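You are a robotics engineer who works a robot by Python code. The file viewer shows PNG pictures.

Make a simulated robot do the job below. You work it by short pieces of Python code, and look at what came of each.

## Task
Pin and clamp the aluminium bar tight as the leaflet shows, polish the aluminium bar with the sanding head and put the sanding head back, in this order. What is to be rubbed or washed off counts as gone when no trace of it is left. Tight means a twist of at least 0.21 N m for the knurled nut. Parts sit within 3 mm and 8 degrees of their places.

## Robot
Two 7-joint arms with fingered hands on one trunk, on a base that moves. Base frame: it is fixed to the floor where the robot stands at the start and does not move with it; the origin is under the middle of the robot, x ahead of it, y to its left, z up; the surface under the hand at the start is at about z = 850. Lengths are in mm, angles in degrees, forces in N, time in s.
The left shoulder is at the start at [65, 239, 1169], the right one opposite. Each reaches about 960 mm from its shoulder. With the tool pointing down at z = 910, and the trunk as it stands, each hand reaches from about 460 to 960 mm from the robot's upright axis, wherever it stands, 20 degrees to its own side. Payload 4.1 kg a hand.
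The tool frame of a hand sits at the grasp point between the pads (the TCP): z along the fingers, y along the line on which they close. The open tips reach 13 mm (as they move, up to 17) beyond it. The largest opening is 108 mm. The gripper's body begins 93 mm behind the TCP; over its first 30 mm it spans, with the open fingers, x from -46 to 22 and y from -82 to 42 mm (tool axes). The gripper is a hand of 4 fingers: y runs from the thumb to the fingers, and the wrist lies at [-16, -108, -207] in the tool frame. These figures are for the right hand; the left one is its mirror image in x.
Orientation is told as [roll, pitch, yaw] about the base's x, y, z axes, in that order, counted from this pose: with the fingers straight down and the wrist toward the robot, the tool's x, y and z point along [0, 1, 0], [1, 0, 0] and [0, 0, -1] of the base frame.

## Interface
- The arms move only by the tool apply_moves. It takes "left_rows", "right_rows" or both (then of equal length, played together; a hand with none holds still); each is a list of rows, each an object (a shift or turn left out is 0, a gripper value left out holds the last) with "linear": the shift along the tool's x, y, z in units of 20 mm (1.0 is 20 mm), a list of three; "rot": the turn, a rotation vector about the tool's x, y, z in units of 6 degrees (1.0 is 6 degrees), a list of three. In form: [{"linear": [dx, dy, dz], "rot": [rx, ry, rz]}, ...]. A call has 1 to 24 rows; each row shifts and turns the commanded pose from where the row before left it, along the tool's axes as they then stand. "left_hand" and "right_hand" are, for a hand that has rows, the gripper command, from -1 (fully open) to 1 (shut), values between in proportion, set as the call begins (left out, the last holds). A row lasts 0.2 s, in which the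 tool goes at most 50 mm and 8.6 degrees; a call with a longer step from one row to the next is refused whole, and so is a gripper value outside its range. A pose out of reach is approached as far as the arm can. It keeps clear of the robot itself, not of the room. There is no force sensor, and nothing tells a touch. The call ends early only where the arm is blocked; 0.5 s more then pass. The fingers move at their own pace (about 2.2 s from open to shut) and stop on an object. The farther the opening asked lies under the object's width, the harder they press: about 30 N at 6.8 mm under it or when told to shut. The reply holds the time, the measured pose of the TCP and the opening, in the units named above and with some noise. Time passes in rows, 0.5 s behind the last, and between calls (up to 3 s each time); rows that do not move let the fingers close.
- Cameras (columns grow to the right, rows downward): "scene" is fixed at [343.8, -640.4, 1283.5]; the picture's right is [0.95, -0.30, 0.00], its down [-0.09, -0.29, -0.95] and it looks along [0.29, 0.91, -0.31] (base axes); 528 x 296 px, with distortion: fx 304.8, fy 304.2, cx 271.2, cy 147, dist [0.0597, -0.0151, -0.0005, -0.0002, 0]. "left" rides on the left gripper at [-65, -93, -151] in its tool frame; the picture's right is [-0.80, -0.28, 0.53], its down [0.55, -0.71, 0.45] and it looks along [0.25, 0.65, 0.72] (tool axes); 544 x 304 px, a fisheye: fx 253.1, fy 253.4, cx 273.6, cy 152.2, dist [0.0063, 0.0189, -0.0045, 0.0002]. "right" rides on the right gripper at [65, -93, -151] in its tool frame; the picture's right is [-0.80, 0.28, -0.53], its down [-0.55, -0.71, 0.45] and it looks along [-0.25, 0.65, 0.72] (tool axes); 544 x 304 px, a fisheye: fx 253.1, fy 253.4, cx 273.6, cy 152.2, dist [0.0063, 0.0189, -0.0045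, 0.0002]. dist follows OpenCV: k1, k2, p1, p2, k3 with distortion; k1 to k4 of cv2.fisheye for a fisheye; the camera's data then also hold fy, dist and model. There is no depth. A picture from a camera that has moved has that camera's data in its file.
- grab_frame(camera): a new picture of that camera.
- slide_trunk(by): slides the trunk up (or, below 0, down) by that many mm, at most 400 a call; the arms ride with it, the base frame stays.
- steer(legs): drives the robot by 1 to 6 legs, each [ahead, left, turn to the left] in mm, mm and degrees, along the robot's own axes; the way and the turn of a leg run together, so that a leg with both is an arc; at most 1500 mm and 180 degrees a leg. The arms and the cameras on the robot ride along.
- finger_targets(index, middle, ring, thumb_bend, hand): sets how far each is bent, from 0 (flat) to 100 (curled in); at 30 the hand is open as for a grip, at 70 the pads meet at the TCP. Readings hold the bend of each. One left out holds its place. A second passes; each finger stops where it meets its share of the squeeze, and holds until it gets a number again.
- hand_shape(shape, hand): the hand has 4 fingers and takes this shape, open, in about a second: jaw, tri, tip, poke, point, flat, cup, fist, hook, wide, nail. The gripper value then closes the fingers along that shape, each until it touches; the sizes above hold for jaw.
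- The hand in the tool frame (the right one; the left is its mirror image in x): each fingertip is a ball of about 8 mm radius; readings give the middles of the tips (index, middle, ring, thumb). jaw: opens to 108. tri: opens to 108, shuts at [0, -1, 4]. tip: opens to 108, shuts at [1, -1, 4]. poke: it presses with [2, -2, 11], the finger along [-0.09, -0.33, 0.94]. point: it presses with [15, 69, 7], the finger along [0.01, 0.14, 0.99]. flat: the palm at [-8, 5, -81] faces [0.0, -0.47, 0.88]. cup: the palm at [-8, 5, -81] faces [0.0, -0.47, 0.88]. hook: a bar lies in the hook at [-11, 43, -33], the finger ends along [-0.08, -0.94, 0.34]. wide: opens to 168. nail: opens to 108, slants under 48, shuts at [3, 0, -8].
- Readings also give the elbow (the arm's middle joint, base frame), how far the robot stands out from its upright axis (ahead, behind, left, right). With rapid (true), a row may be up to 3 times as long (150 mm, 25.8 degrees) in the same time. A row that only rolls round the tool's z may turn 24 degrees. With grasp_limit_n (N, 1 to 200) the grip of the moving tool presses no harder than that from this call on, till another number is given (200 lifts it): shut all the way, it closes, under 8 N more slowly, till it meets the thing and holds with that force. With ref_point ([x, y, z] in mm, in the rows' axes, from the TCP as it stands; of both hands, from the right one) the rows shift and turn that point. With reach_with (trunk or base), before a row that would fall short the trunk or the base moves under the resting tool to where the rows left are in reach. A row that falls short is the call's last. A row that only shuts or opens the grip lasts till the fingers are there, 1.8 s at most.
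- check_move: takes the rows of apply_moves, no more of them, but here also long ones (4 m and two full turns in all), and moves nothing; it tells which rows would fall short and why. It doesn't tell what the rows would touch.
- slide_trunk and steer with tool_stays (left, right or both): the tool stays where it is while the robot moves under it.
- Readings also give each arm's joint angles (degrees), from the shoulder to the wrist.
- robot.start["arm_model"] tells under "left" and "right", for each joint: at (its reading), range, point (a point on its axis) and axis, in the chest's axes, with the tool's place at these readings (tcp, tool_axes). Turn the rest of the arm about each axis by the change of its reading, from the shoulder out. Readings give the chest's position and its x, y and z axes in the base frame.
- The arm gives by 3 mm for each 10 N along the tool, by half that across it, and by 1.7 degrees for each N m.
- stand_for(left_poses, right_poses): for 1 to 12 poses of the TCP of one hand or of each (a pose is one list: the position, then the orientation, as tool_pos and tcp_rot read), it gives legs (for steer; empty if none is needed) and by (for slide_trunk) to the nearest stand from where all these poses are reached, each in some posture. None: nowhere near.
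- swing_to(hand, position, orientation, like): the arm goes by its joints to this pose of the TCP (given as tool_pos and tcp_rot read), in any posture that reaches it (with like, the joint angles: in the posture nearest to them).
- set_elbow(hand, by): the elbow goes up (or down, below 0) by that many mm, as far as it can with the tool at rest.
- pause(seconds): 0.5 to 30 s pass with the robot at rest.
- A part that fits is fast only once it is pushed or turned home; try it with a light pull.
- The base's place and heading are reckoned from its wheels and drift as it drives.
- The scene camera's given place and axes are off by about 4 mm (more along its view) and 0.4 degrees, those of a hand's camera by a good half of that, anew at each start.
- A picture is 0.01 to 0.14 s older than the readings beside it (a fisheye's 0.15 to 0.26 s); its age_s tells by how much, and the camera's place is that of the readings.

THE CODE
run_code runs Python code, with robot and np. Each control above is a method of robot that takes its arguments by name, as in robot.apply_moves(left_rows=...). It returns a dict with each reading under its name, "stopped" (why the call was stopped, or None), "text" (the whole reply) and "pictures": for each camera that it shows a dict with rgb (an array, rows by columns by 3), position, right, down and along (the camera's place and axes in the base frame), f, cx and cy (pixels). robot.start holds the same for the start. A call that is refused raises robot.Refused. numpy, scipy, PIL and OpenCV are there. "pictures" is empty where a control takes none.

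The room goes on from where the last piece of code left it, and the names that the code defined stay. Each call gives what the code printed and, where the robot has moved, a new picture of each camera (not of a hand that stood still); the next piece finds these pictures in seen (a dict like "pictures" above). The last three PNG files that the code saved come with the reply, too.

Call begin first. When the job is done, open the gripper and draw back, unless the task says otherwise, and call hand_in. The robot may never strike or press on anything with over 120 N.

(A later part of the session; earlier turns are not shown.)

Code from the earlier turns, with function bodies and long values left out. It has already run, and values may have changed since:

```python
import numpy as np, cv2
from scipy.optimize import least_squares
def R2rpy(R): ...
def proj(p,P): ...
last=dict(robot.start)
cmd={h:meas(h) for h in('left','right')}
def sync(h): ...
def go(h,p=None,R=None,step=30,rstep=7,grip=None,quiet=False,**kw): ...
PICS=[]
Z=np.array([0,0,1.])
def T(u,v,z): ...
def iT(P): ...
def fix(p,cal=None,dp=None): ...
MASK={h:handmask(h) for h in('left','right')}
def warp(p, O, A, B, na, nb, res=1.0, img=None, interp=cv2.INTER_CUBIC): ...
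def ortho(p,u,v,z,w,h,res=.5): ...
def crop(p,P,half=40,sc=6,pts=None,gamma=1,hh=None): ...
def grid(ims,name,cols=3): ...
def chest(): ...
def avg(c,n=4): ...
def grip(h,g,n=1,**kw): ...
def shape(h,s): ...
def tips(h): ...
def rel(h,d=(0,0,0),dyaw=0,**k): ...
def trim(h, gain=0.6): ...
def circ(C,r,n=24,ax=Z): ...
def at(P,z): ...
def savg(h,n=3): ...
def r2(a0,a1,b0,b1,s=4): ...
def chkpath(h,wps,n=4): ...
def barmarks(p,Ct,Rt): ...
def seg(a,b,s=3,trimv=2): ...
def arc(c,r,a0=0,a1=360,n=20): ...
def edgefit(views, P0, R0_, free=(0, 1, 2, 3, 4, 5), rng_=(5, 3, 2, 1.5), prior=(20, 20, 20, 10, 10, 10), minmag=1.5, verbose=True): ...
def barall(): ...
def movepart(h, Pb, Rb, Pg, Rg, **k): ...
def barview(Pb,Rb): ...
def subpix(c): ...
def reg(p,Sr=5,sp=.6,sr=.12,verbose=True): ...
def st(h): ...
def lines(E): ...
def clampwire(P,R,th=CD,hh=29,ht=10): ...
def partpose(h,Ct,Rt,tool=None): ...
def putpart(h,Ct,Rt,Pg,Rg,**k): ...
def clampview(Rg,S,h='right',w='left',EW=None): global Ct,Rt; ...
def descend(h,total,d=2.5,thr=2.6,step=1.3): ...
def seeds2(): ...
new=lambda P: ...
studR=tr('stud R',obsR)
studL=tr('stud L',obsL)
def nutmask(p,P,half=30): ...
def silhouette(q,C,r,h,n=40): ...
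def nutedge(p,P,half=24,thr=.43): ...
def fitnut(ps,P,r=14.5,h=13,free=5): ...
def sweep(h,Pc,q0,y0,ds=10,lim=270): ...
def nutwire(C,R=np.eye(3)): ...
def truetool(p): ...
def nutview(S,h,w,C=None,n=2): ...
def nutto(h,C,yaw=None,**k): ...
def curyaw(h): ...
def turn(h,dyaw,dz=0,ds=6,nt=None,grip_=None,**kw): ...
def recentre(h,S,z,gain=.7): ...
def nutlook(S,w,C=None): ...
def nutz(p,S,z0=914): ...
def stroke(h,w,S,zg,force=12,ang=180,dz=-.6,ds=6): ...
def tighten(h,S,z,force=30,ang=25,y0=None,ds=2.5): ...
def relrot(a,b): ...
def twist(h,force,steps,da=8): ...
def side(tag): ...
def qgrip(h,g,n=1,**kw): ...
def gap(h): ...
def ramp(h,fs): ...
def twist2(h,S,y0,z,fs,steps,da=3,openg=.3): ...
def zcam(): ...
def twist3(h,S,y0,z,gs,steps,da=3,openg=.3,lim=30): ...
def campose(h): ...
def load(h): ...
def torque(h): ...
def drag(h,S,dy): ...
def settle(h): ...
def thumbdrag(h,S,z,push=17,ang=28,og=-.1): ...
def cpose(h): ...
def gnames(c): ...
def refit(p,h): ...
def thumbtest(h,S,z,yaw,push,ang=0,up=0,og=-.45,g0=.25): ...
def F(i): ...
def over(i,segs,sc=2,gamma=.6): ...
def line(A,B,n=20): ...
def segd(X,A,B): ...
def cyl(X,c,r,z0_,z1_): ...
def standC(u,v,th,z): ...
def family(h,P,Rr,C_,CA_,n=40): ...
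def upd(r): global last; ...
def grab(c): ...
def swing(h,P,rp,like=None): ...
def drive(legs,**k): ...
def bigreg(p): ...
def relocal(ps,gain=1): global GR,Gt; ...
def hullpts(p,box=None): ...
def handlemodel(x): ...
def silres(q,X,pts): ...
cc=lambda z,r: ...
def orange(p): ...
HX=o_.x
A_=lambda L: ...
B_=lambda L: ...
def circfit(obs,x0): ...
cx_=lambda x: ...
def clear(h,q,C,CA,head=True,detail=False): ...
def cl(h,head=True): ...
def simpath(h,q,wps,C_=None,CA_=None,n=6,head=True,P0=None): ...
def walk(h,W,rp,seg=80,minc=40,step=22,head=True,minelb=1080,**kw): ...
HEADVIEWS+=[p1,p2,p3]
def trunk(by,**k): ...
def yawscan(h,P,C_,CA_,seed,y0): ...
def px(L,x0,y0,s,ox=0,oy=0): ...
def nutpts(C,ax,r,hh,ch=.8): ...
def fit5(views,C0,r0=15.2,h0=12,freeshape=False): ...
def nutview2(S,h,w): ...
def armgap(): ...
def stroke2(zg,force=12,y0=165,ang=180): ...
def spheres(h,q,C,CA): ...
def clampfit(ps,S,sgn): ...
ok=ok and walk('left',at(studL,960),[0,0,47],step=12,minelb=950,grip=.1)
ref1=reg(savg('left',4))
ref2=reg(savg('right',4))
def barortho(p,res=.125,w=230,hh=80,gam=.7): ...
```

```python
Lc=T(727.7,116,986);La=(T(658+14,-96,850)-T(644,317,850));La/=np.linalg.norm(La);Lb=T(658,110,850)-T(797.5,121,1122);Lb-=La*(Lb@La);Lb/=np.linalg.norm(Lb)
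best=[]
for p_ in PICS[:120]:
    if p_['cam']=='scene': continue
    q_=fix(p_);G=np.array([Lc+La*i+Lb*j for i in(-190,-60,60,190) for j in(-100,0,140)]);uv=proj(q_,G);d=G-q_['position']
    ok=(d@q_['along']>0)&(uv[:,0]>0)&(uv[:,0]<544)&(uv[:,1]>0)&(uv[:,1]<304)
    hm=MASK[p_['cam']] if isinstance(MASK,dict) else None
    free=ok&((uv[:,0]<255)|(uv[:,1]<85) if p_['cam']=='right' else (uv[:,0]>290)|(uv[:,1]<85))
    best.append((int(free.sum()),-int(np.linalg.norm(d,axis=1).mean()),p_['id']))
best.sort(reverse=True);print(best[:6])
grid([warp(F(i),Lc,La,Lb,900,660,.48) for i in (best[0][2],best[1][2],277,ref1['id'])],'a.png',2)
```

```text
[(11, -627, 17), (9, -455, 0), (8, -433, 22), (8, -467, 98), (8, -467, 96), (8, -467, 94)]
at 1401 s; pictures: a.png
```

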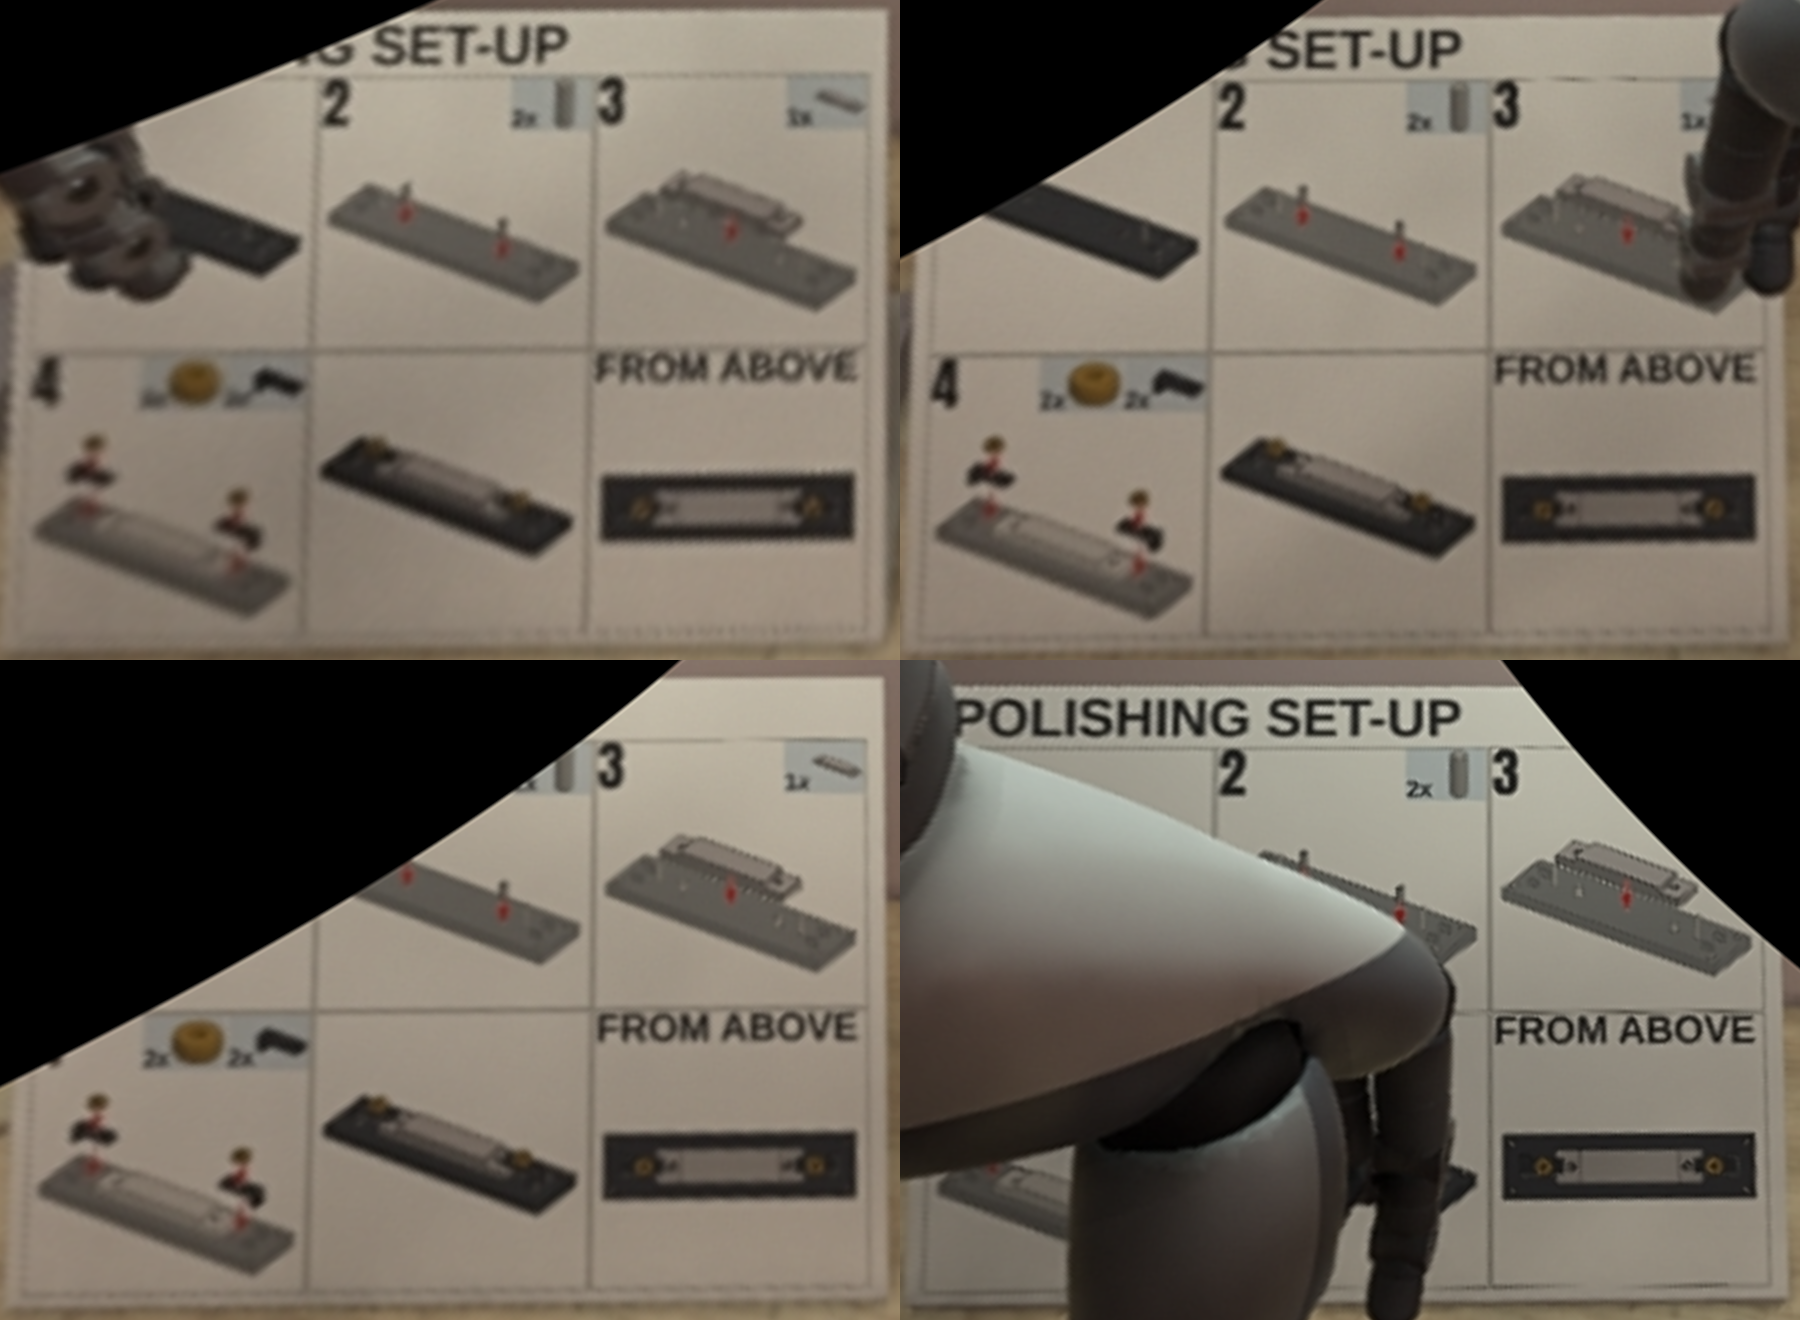

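```python
obs_=[(fix(p_),hullpts(p_)) for p_ in (HEADVIEWS[0],HEADVIEWS[1],HEADVIEWS[3],ref2)]
def handlemodel(x,ax=None):
    u,v,r,za,zb=x[:5];c=lambda z:T(u,v,z)
    return np.r_[circ(c(za),r-2.5,48),circ(c(za+2.5),r,48),circ(c(zb-2.5),r,48),circ(c(zb),r-2.5,48)]
o_=least_squares(lambda x:np.concatenate([silres(q_,handlemodel(x),pt_) for q_,pt_ in obs_]),HX,diff_step=1e-4,loss='soft_l1',f_scale=.3)
print(o_.x,np.sqrt(np.mean(o_.fun**2)));HX=o_.x
ok=walk('left',T(540,70,1070),[0,0,-30],minelb=950)
ok=walk('right',T(560,-266,1135),[0,0,15]);shape('right','jaw')
qgrip('right',-.45);print(last['right_fingertips'],last['right_gripper_width'])
ok=ok and walk('right',T(HX[0],HX[1],1125),[0,0,15],head=False,step=15)
a=reg(savg('right',2));b=reg(savg('left',2))
W=handlemodel(HX)[::3]
grid([crop(a,T(734,-266,1070),70,6,W,gamma=.7),crop(b,T(734,-266,1070),60,7,np.r_[W,tips('right')],gamma=.7)],'a.png',2)
```

```text
[ 733.81 -266.79   19.71 1029.21 1089.01] 1.0630919361935591
time_s: 1403.4
left_tool_pos: [489.7, 231.8, 1055.3]
left_tcp_rot: [0.3, -0.4, -23.8]
left_gripper_width: 39.8
left_shape: tip
left_bend: [55.0, 93.0, 95.0, 55.0]
left_fingertips: [[0.2, 27.2, 5.1], [8.8, -3.6, -50.5], [27.2, -7.9, -58.7], [1.3, -29.6, 2.8]]
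left_joint angles: [13.1, 14.0, -4.2, 144.5, 25.0, -115.1, 6.0]
left_elbow: [206.8, 324.2, 980.5]
left hand out of reach, approached as far as the arm can: row 3 (row 3: joint 4, 6 at its end (1 is at the shoulder); short by 16.0 mm and 7.0 degrees)
right_tool_pos: [586.3, -81.6, 1011.3]
right_tcp_rot: [-0.2, -0.3, 9.8]
right_gripper_width: 41.2
right_shape: tip
right_bend: [55.0, 93.0, 95.0, 55.0]
right_fingertips: [[0.0, 28.3, 4.2], [-8.7, -4.4, -49.6], [-26.6, -7.2, -61.1], [-2.0, -27.5, 3.0]]
right_joint angles: [83.2, 49.6, -107.5, 125.7, 28.0, -64.2, 107.2]
right_elbow: [434.8, -424.5, 1358.4]
left joints allow a turn about the tool's z of: [250.0, 0.0]
trunk travel left (down, up): [-841.0, 99.0]
robot x, y, heading: [10.9, 1.7, -0.8]
stands out: [628.0, 289.0, 388.0, 500.0]
chest position: [15.0, 2.0, 1333.6]
chest axes: [[0.9999, -0.0136, -0.0033], [0.0136, 0.9999, -0.0002], [0.0033, 0.0002, 1.0]]
left [ 538.14   66.65 1055.3 ] [13.1, 14.0, -4.2, 144.5, 25.0, -115.1, 6.0] elbow [299. 244. 980.] ({'post': (342, 16), 'tray': (301, 16), 'leaf': (184, 16), 'wall': (408, 16), 'bench': (151, 6), 'head': (308, 16)}, 807) chest z 1333.6
right [ 560.23 -265.32 1136.2 ] [97.9, 55.8, -102.5, 127.1, 48.3, -58.1, 93.8] elbow [ 255. -537. 1455.] ({'post': (220, 16), 'tray': (187, 16), 'leaf': (278, 16), 'wall': (387, 16), 'bench': (327, 16), 'head': (142, 16)}, 200) chest z 1331.8
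right jaw w 102.6 [[7.0, 56.7, 5.0], [-10.1, 55.3, 4.2], [-28.1, 52.7, 2.2], [-7.3, -60.8, 1.7]]
[[8.4, 47.4, 3.7], [-10.8, 45.9, 3.6], [-27.6, 47.4, 0.1], [-4.7, -47.3, 2.1]] 76.5
right [ 734.86 -265.57 1127.8 ] [98.2, 37.3, -102.2, 89.3, 65.0, -46.5, 73.5] elbow [ 341. -450. 1432.] ({'post': (170, 16), 'tray': (154, 16), 'leaf': (179, 16), 'wall': (213, 16), 'bench': (320, 16)}, 295) chest z 1333.8
reg 375 41 dp [-0.28  0.56  0.5  -0.05 -0.11  0.01] med px 0.062
reg 376 37 dp [-0.28  0.22 -0.07  0.07  0.1   0.03] med px 0.061
at 1412 s; pictures: scene, right, left, a.png
```

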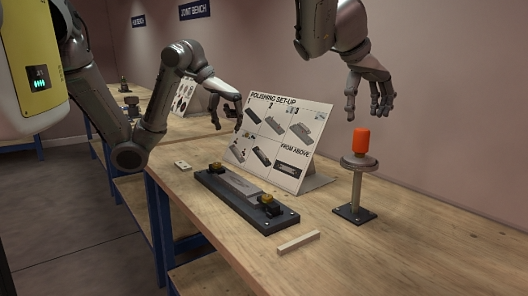

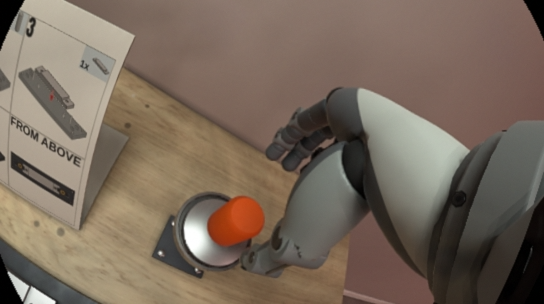

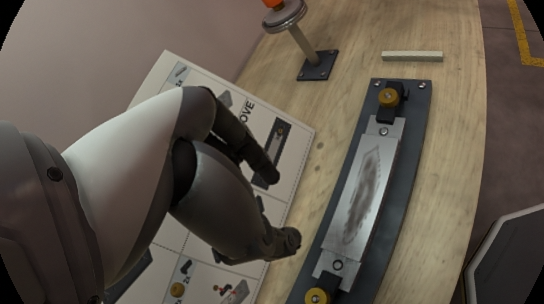

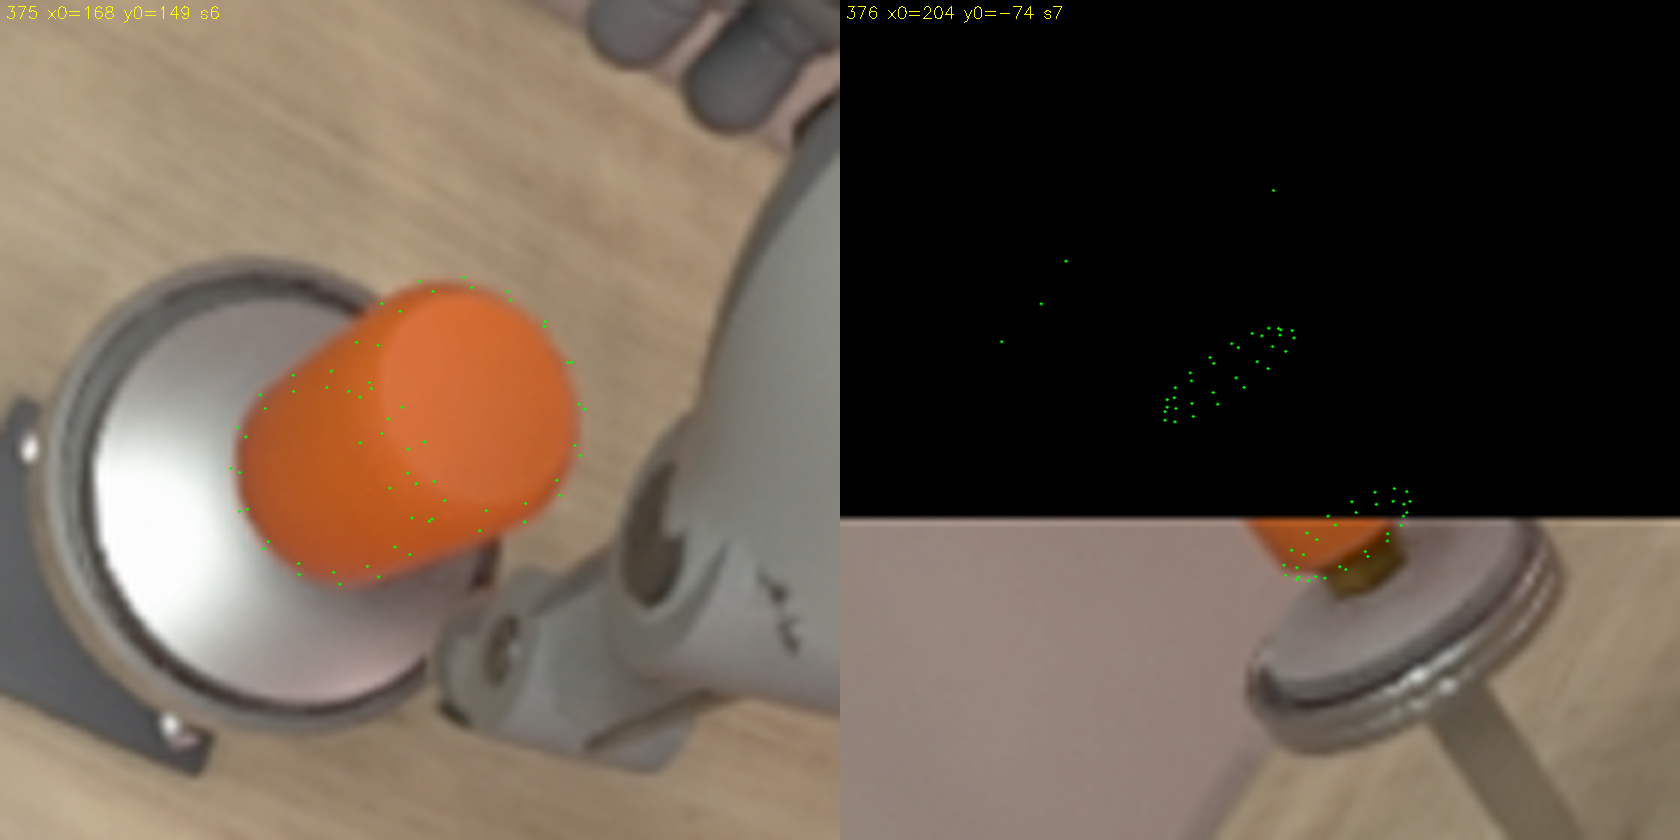

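```python
cmd['right']=truetool(a);HEAD0=T(HX[0],HX[1],0);preA=a
go('right',at(HEAD0,1075),[0,0,15],step=10)
cmd['right']=cpose('right');go('right',at(HEAD0,1043),[0,0,15],step=7)
a=reg(savg('right',3));P_,R_=truetool(a);print('handle in tool',R_.T@(at(HEAD0,P_[2])-P_),P_[2]);s=grab('scene');cl('right',False)
grid([crop(a,T(734,-266,1050),80,6,W,gamma=.7),crop(s,T(734,-266,1070),48,10,None,gamma=.7)],'a.png',2)
```

```text
right t 1414.0 at [ 780.52  -18.36 1075.6 ] rpy [ 0.1  -0.2  15.23] err [-0.09 -0.92  0.6 ] [ 0.15 -0.17  0.23] w 76.6
right t 1415.9 at [ 780.21  -16.96 1041.7 ] rpy [ 0.    0.   14.93] err [-0.4   0.48 -1.3 ] [ 0.    0.   -0.07] w 76.6
reg 378 29 dp [-0.12  0.62  1.04  0.02 -0.1   0.16] med px 0.048
handle in tool [-0.29 -0.3  -0.  ] 1042.4467469752353
right [ 733.52 -266.08 1041.9 ] [91.0, 34.0, -104.9, 86.0, 55.6, -42.7, 78.9] elbow [ 354. -447. 1378.] ({'post': (84, 16), 'tray': (68, 16), 'leaf': (160, 16), 'wall': (215, 16), 'bench': (234, 16)}, 284) chest z 1332.6
at 1416 s; pictures: scene, right, a.png
```

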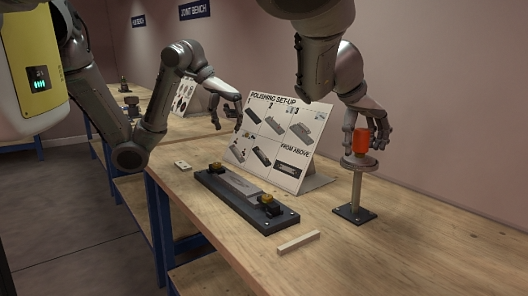

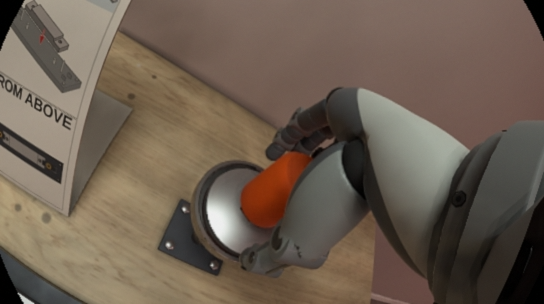

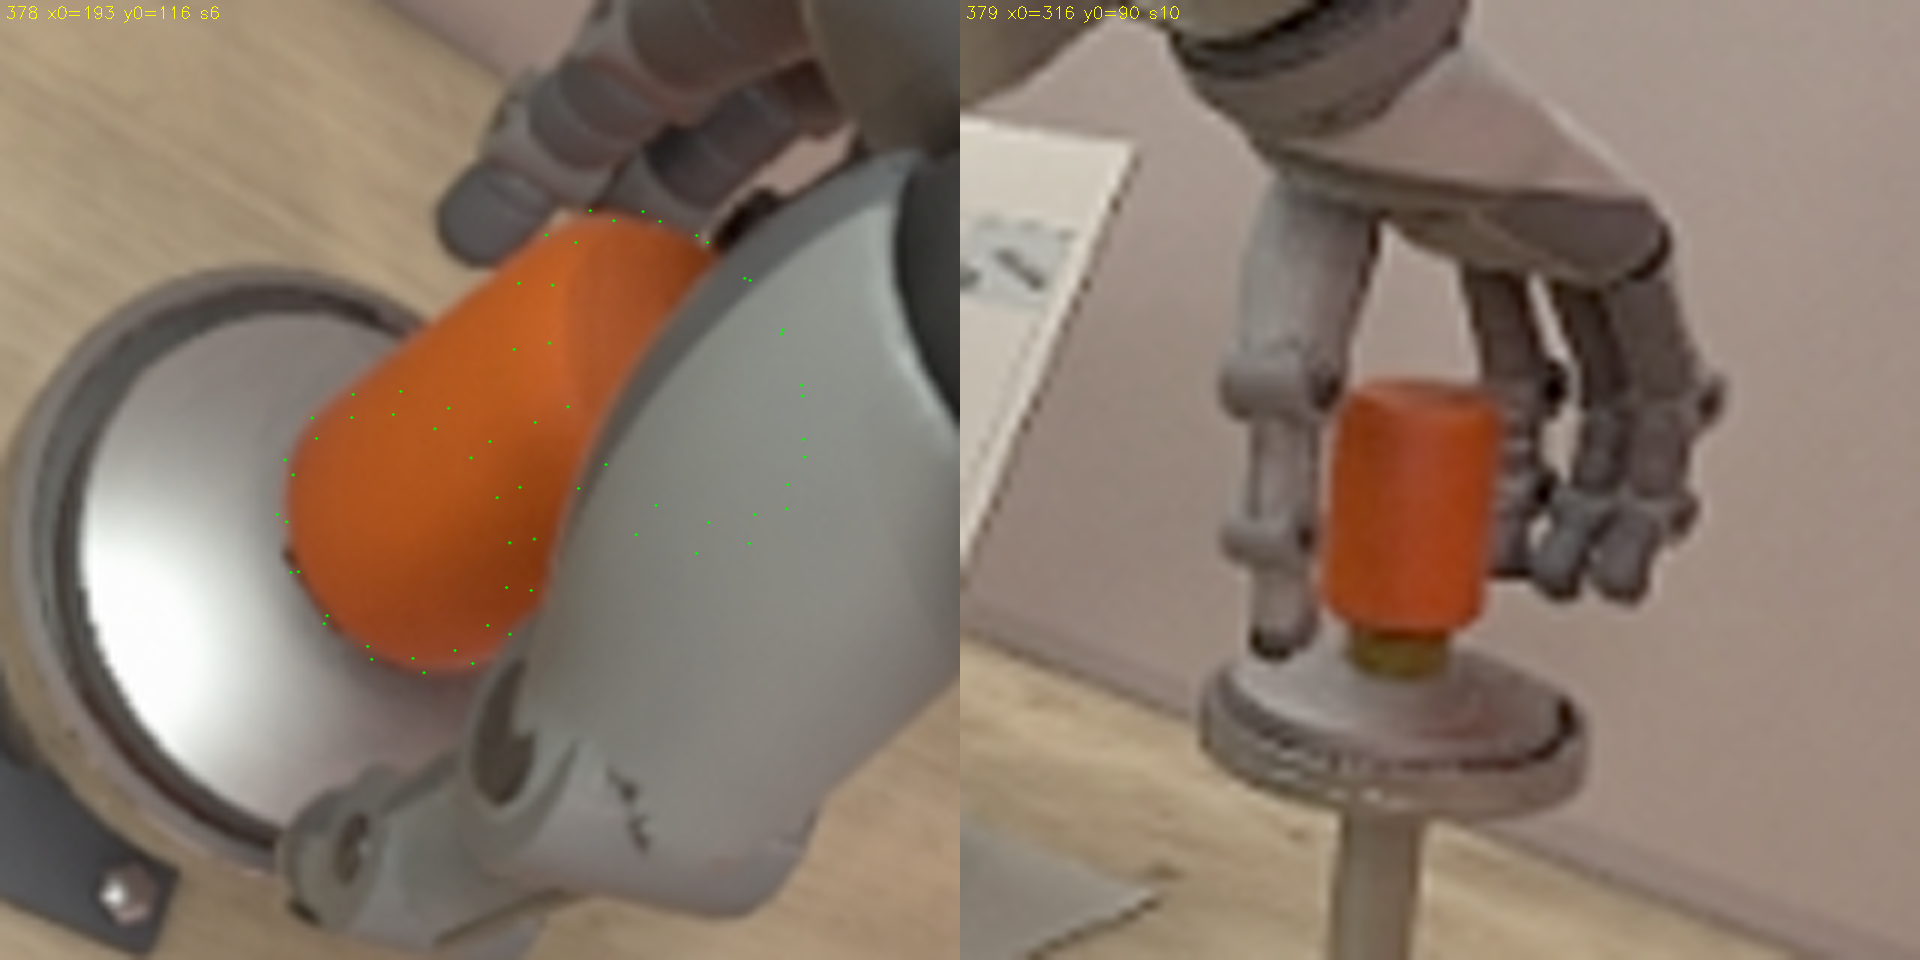

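```python
cmd['right']=(P_,R_);go('right',at(HEAD0,1048),[0,0,15],step=4)
preB=reg(savg('right',3));print(truetool(preB)[0])
grip('right',.05,grasp_limit_n=12);grip('right',1,grasp_limit_n=12);grip('right',1,n=2)
grip('right',1,n=3,grasp_limit_n=30)
a=reg(savg('right',3));P_,R_=truetool(a);s=grab('scene');GRAB=(P_,R_);grabA=a;print(iT(P_),R2rpy(R_))
grid([crop(a,T(734,-266,1050),80,6,W,gamma=.7),crop(s,T(734,-266,1070),48,10,None,gamma=.7)],'a.png',2)
```

```text
right t 1417.2 at [ 780.12  -18.56 1049.9 ] rpy [-0.3   0.3  14.63] err [-0.49 -1.12  1.9 ] [-0.37  0.21 -0.37] w 76.6
reg 380 30 dp [ 0.46  0.45 -0.19  0.08 -0.12  0.05] med px 0.042
[ 781.1   -18.82 1048.51]
right g 0.05 w 49.9 bend [52.0, 52.0, 51.0, 51.0] tips [[7.8, 31.7, 4.0], [-9.7, 33.1, 3.0], [-27.6, 33.8, 0.1], [-3.5, -32.5, 2.7]] pos [780.22, -18.66, 1049.6]
right g 1 w 34.6 bend [58.0, 58.0, 62.0, 57.0] tips [[8.5, 23.8, 4.1], [-10.3, 23.7, 3.7], [-27.7, 19.5, 0.1], [-1.8, -25.7, 2.4]] pos [780.02, -18.86, 1049.7]
right g 1 w 32.9 bend [58.0, 58.0, 62.0, 57.0] tips [[8.5, 23.8, 4.1], [-10.3, 23.7, 3.7], [-27.7, 19.5, 0.1], [-1.8, -25.7, 2.4]] pos [780.02, -18.76, 1049.8]
right g 1 w 30.4 bend [58.0, 59.0, 63.0, 57.0] tips [[9.3, 23.9, 3.8], [-9.8, 23.3, 3.2], [-27.8, 18.3, 0.8], [-2.1, -24.6, 2.7]] pos [779.92, -18.86, 1049.8]
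reg 381 29 dp [ 0.44  0.57 -0.24  0.02 -0.14  0.08] med px 0.044
[ 733.49 -268.19 1048.55] [-0.24  0.03 14.68]
at 1423 s; pictures: scene, right, a.png
```

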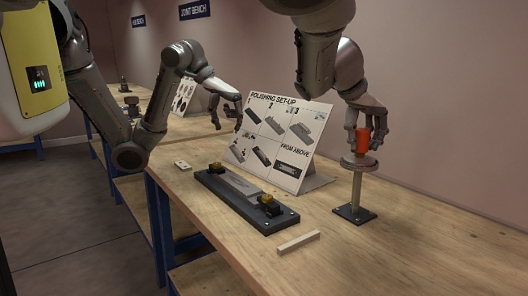

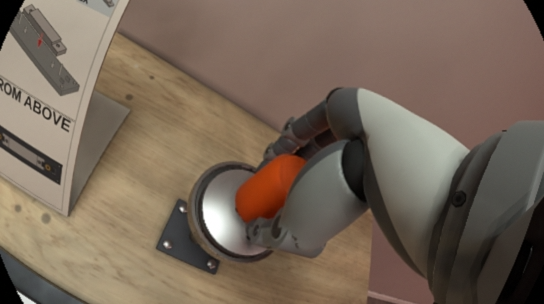

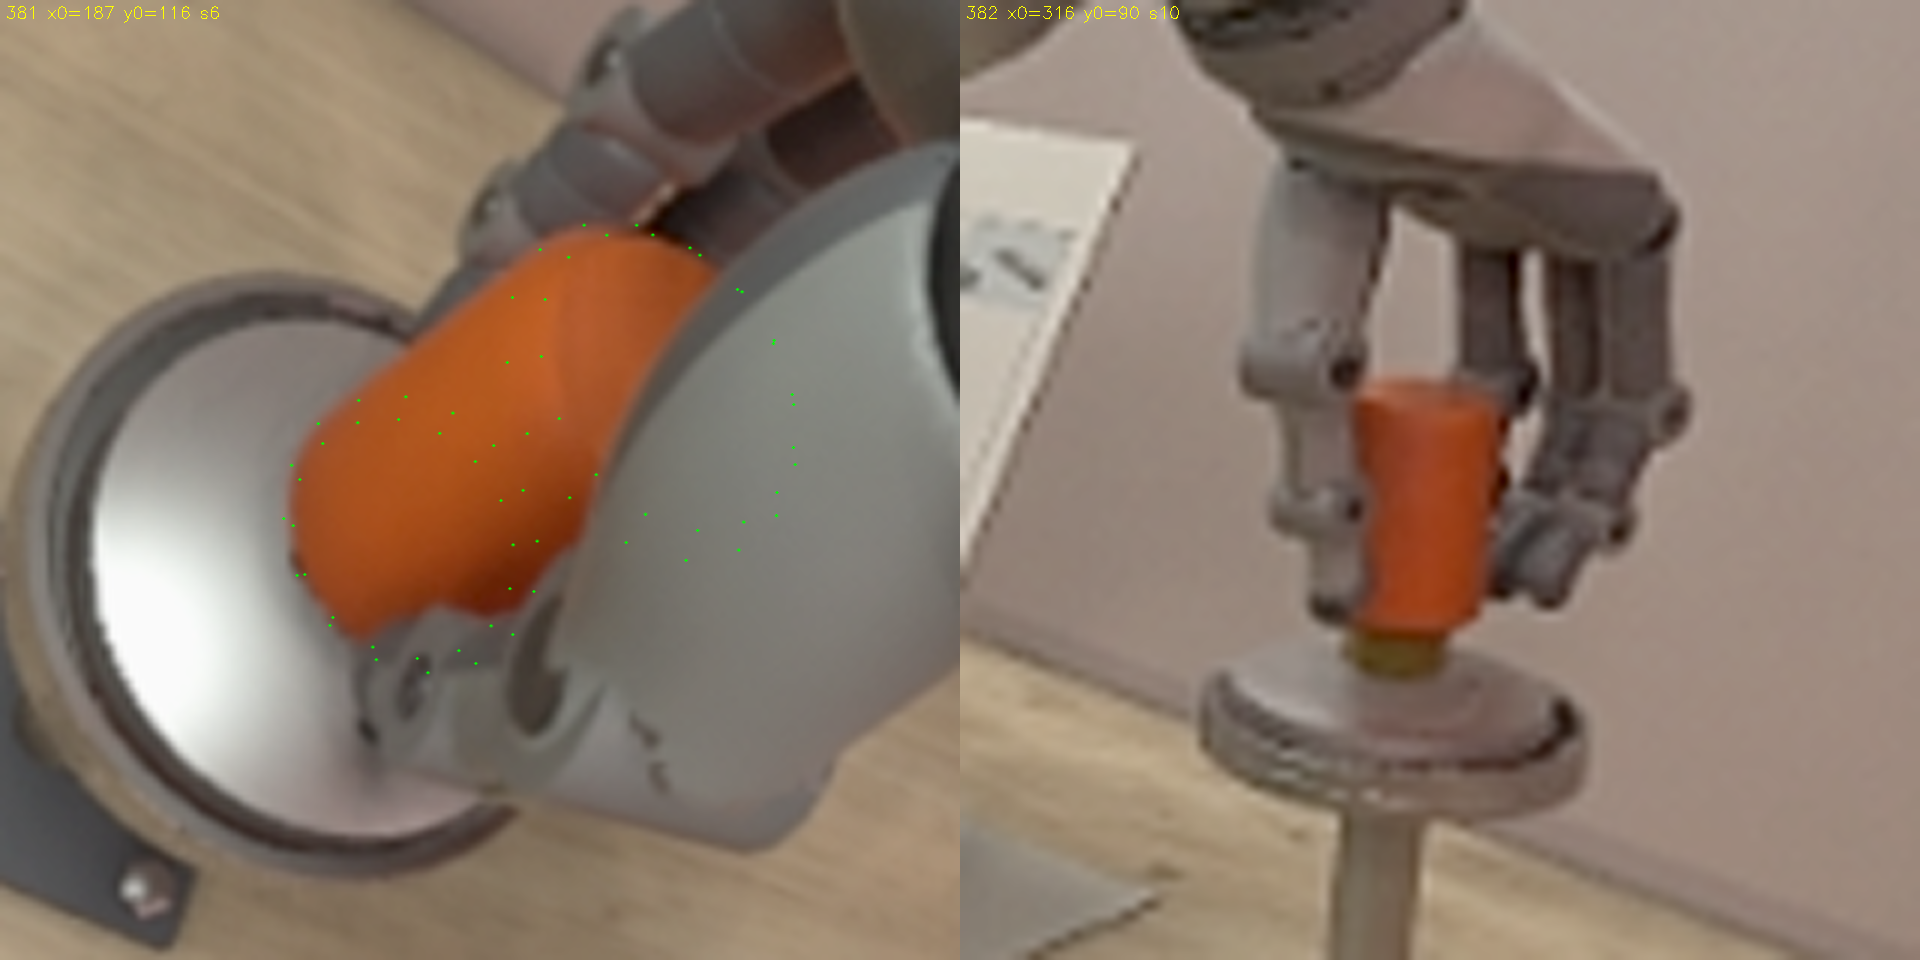

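```python
cmd['right']=(P_,R_);rel('right',(0,0,12),step=3);rel('right',(0,0,38),step=8)
a=reg(savg('right',3));P_,R_=truetool(a);s=avg('scene',3);b=reg(savg('left',3));print(iT(P_),last['right_fingertips'])
def headwire(P,R):  # head model carried with the hand as at the grab
    X=np.r_[handlemodel(HX)[::3],circ(at(HEAD0,1012),39.5,36),circ(at(HEAD0,1001),41,36)];return P+(X-GRAB[0])@GRAB[1]@R.T
Wh=headwire(P_,R_)
grid([crop(a,P_-Z*10,80,6,Wh,gamma=.7),crop(s,T(734,-266,1060),48,10,None,gamma=.7)],'a.png',2)
```

```text
right t 1424.3 at [ 781.53  -19.25 1060.2 ] rpy [-0.2   0.4  14.73] err [ 0.78 -0.39 -0.35] [-0.06  0.37  0.05] w 26.9
right t 1425.8 at [ 781.52  -18.85 1098.3 ] rpy [-0.3   0.4  14.73] err [ 0.77  0.01 -0.25] [-0.15  0.34  0.05] w 26.9
reg 383 36 dp [-0.07  0.92  0.28  0.1  -0.08  0.04] med px 0.058
reg 385 37 dp [-0.17  0.23 -0.14  0.07  0.11  0.03] med px 0.062
[ 734.41 -268.22 1098.3 ] [[8.7, 24.2, 4.5], [-9.9, 22.2, 3.2], [-27.8, 18.3, 0.8], [-1.1, -23.7, 3.1]]
at 1427 s; pictures: scene, right, a.png
```

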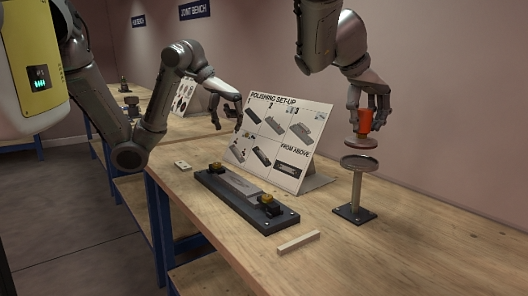

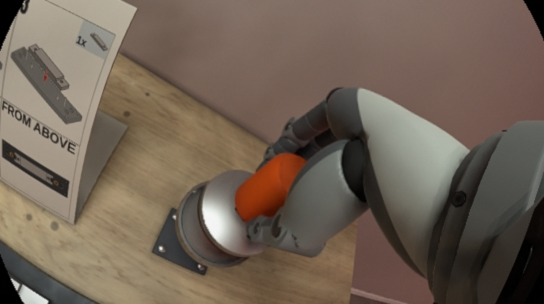

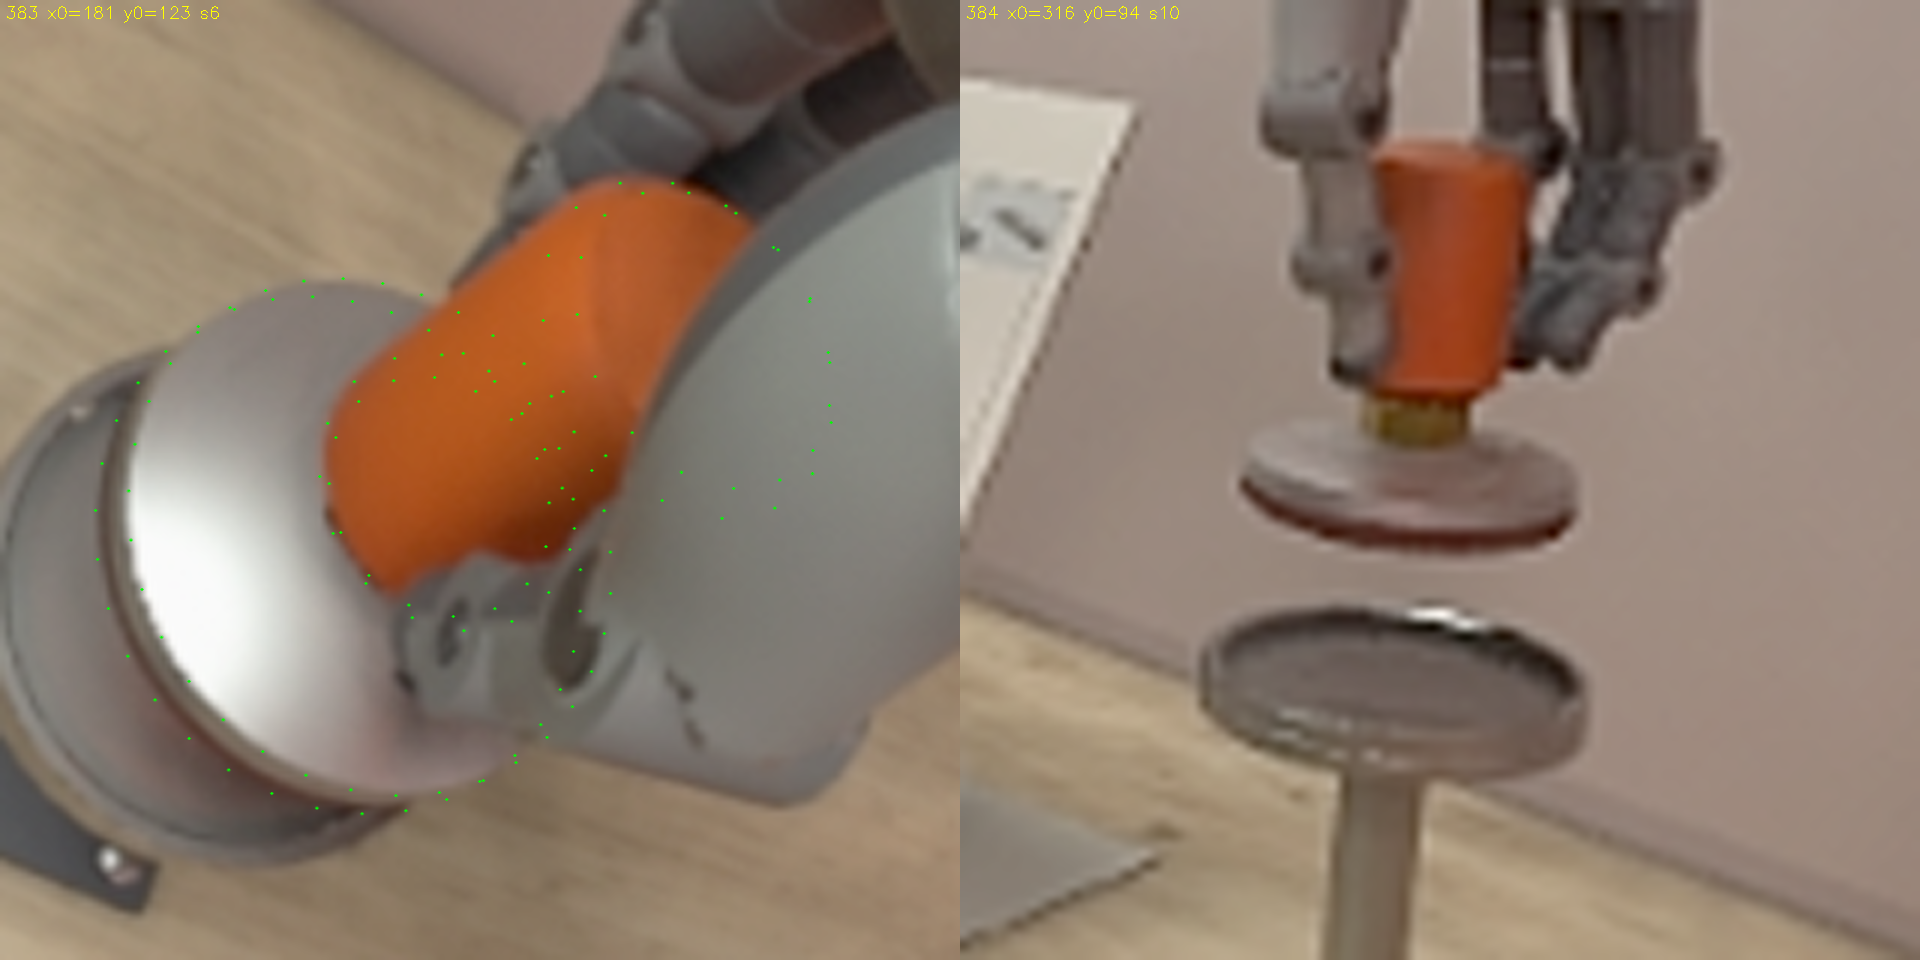

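```python
sync('left')
ok=walk('left',T(580,280,1010),[0,0,-10],minelb=940)
upd(robot.set_elbow(hand='left',by=230));trim('left');ok=ok and walk('left',T(580,280,1000),[0,0,-35],minelb=1000)
sync('right')
ok=ok and walk('right',T(600,-230,1090),[0,0,20],head=False,step=15) and walk('right',T(536,-20,1000),[0,0,40],head=False,step=15)
upd(robot.set_elbow(hand='right',by=-150));cl('right',False);print(armgap())
print(chkpath('right',[(T(536,4,975),[0,0,108.7]),(T(536,60,942),[0,0,108.7]),(T(536,-55,942),[0,0,108.7])],6))
C_,CA_=chest();simpath('right',last['right_joint angles'],[(T(536,4,975),[0,0,108.7]),(T(536,60,942),[0,0,108.7]),(T(536,-55,942),[0,0,108.7])],head=False)
```

```text
left [ 578.91  280.5  1009.8 ] [-5.7, 33.1, 19.5, 135.2, 44.1, -94.2, 2.3] elbow [ 220.  411. 1018.] ({'post': (513, 16), 'tray': (473, 16), 'leaf': (111, 16), 'wall': (364, 16), 'bench': (201, 16), 'head': (495, 16)}, 851) chest z 1333.9
left [ 578.98  281.32 1000.  ] [-20.3, 87.6, -3.7, 128.4, 73.9, -36.0, 0.0] elbow [ 258.  571. 1315.] ({'post': (505, 16), 'tray': (465, 16), 'leaf': (109, 16), 'wall': (367, 16), 'bench': (191, 16), 'head': (487, 16)}, 853) chest z 1334.3
right [ 600.7  -227.87 1090.2 ] [93.4, 47.0, -102.9, 117.8, 44.5, -54.0, 91.3] elbow [ 301. -508. 1419.] ({'post': (161, 16), 'tray': (130, 16), 'leaf': (208, 16), 'wall': (346, 16), 'bench': (281, 16)}, 227) chest z 1335.1
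right [ 537.38  -19.39 1001.5 ] [86.5, 22.8, -103.1, 114.8, 32.0, -58.2, 93.5] elbow [ 377. -391. 1330.] ({'post': (259, 16), 'tray': (218, 16), 'leaf': (165, 16), 'wall': (408, 16), 'bench': (191, 16)}, 333) chest z 1334.0
right [535.96 -19.55 999.8 ] [63.1, 19.4, -79.9, 114.2, 29.3, -76.2, 68.3] elbow [ 334. -396. 1179.] ({'post': (259, 16), 'tray': (218, 16), 'leaf': (165, 16), 'wall': (407, 16), 'bench': (192, 16)}, 315) chest z 1333.3
(210, np.int64(16), np.int64(16))
every row is in reach
right fingertips at the last pose, as now bent (base frame): [[510.0, 135.0, 938.0], [528.0, 140.0, 938.0], [547.0, 142.0, 942.0], [536.0, 94.0, 939.0]]
[536.   4. 975.] [0, 0, 108.7] [ 76.  20. -83.  97.  90. -46. -23.] err 0.0 margin 31 clear 157 elbow [ 370. -386. 1258.] cam 329
[536.  60. 942.] [0, 0, 108.7] [ 69.  10. -79.  89.  82. -50. -22.] err 0.0 margin 33 clear 130 elbow [ 367. -333. 1203.] cam 361
[536. -55. 942.] [0, 0, 108.7] [ 64.  23. -73.  97.  85. -55. -31.] err 0.0 margin 35 clear 130 elbow [ 329. -421. 1193.] cam 293
at 1444 s; pictures: scene, right, left
```

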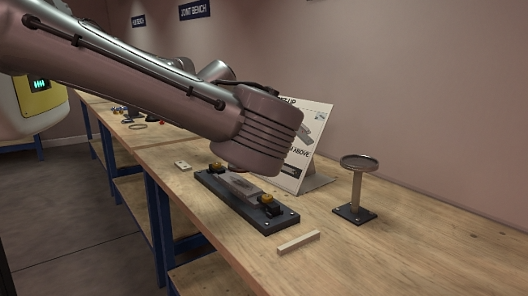

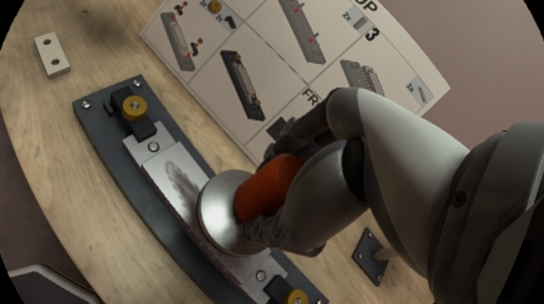

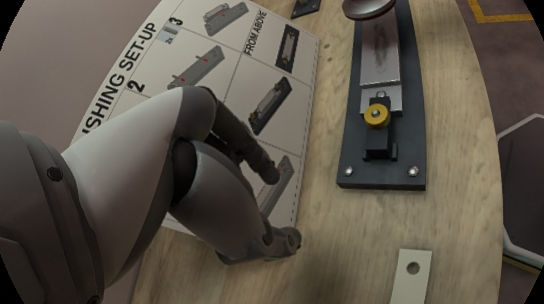

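```python
ok=walk('left',T(560,255,985),[-12,-15,-8],minelb=1000)
ok=walk('right',T(536,4,975),[0,0,108.7],head=False,step=12)
cmd['right']=cpose('right');go('right',T(536,4,951),[0,0,108.7],step=6);print(armgap())
def headview(name='a.png'):
    a=reg(savg('right',2),verbose=False);b=reg(savg('left',2),verbose=False);P,R=truetool(a);Wh=headwire(P,R)
    print('tool',iT(P),R2rpy(R),last['right_fingertips'])
    grid([crop(a,P-Z*25,80,6,Wh,gamma=.7),crop(b,P-Z*25,60,8,Wh,gamma=.6)],name,2);return a,b
a,b=headview()
```

```text
left [558.92 255.85 983.9 ] [-29.8, 59.8, 4.4, 133.7, 45.5, -36.4, 25.9] elbow [ 146.  549. 1165.] ({'post': (519, 16), 'tray': (479, 16), 'leaf': (127, 16), 'wall': (396, 16), 'bench': (176, 16), 'head': (504, 16)}, 854) chest z 1333.3
right [535.7    6.03 974.7 ] [78.2, 20.3, -85.7, 97.8, 91.1, -42.6, -22.6] elbow [ 370. -390. 1271.] ({'post': (239, 17), 'tray': (199, 17), 'leaf': (161, 16), 'wall': (399, 17), 'bench': (165, 16)}, 330) chest z 1333.5
right t 1452.2 at [507.9  176.08 951.  ] rpy [  0.     0.1  108.73] err [1.48 0.44 0.  ] [-0.09 -0.03  0.03] w 26.2
(176, np.int64(16), np.int64(16))
tool [536.93   4.69 951.67] [ -0.06   0.02 108.65] [[8.8, 22.8, 4.4], [-9.9, 21.6, 5.3], [-27.8, 18.3, 0.8], [-1.9, -25.1, 3.0]]
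at 1453 s; pictures: scene, right, left, a.png
```

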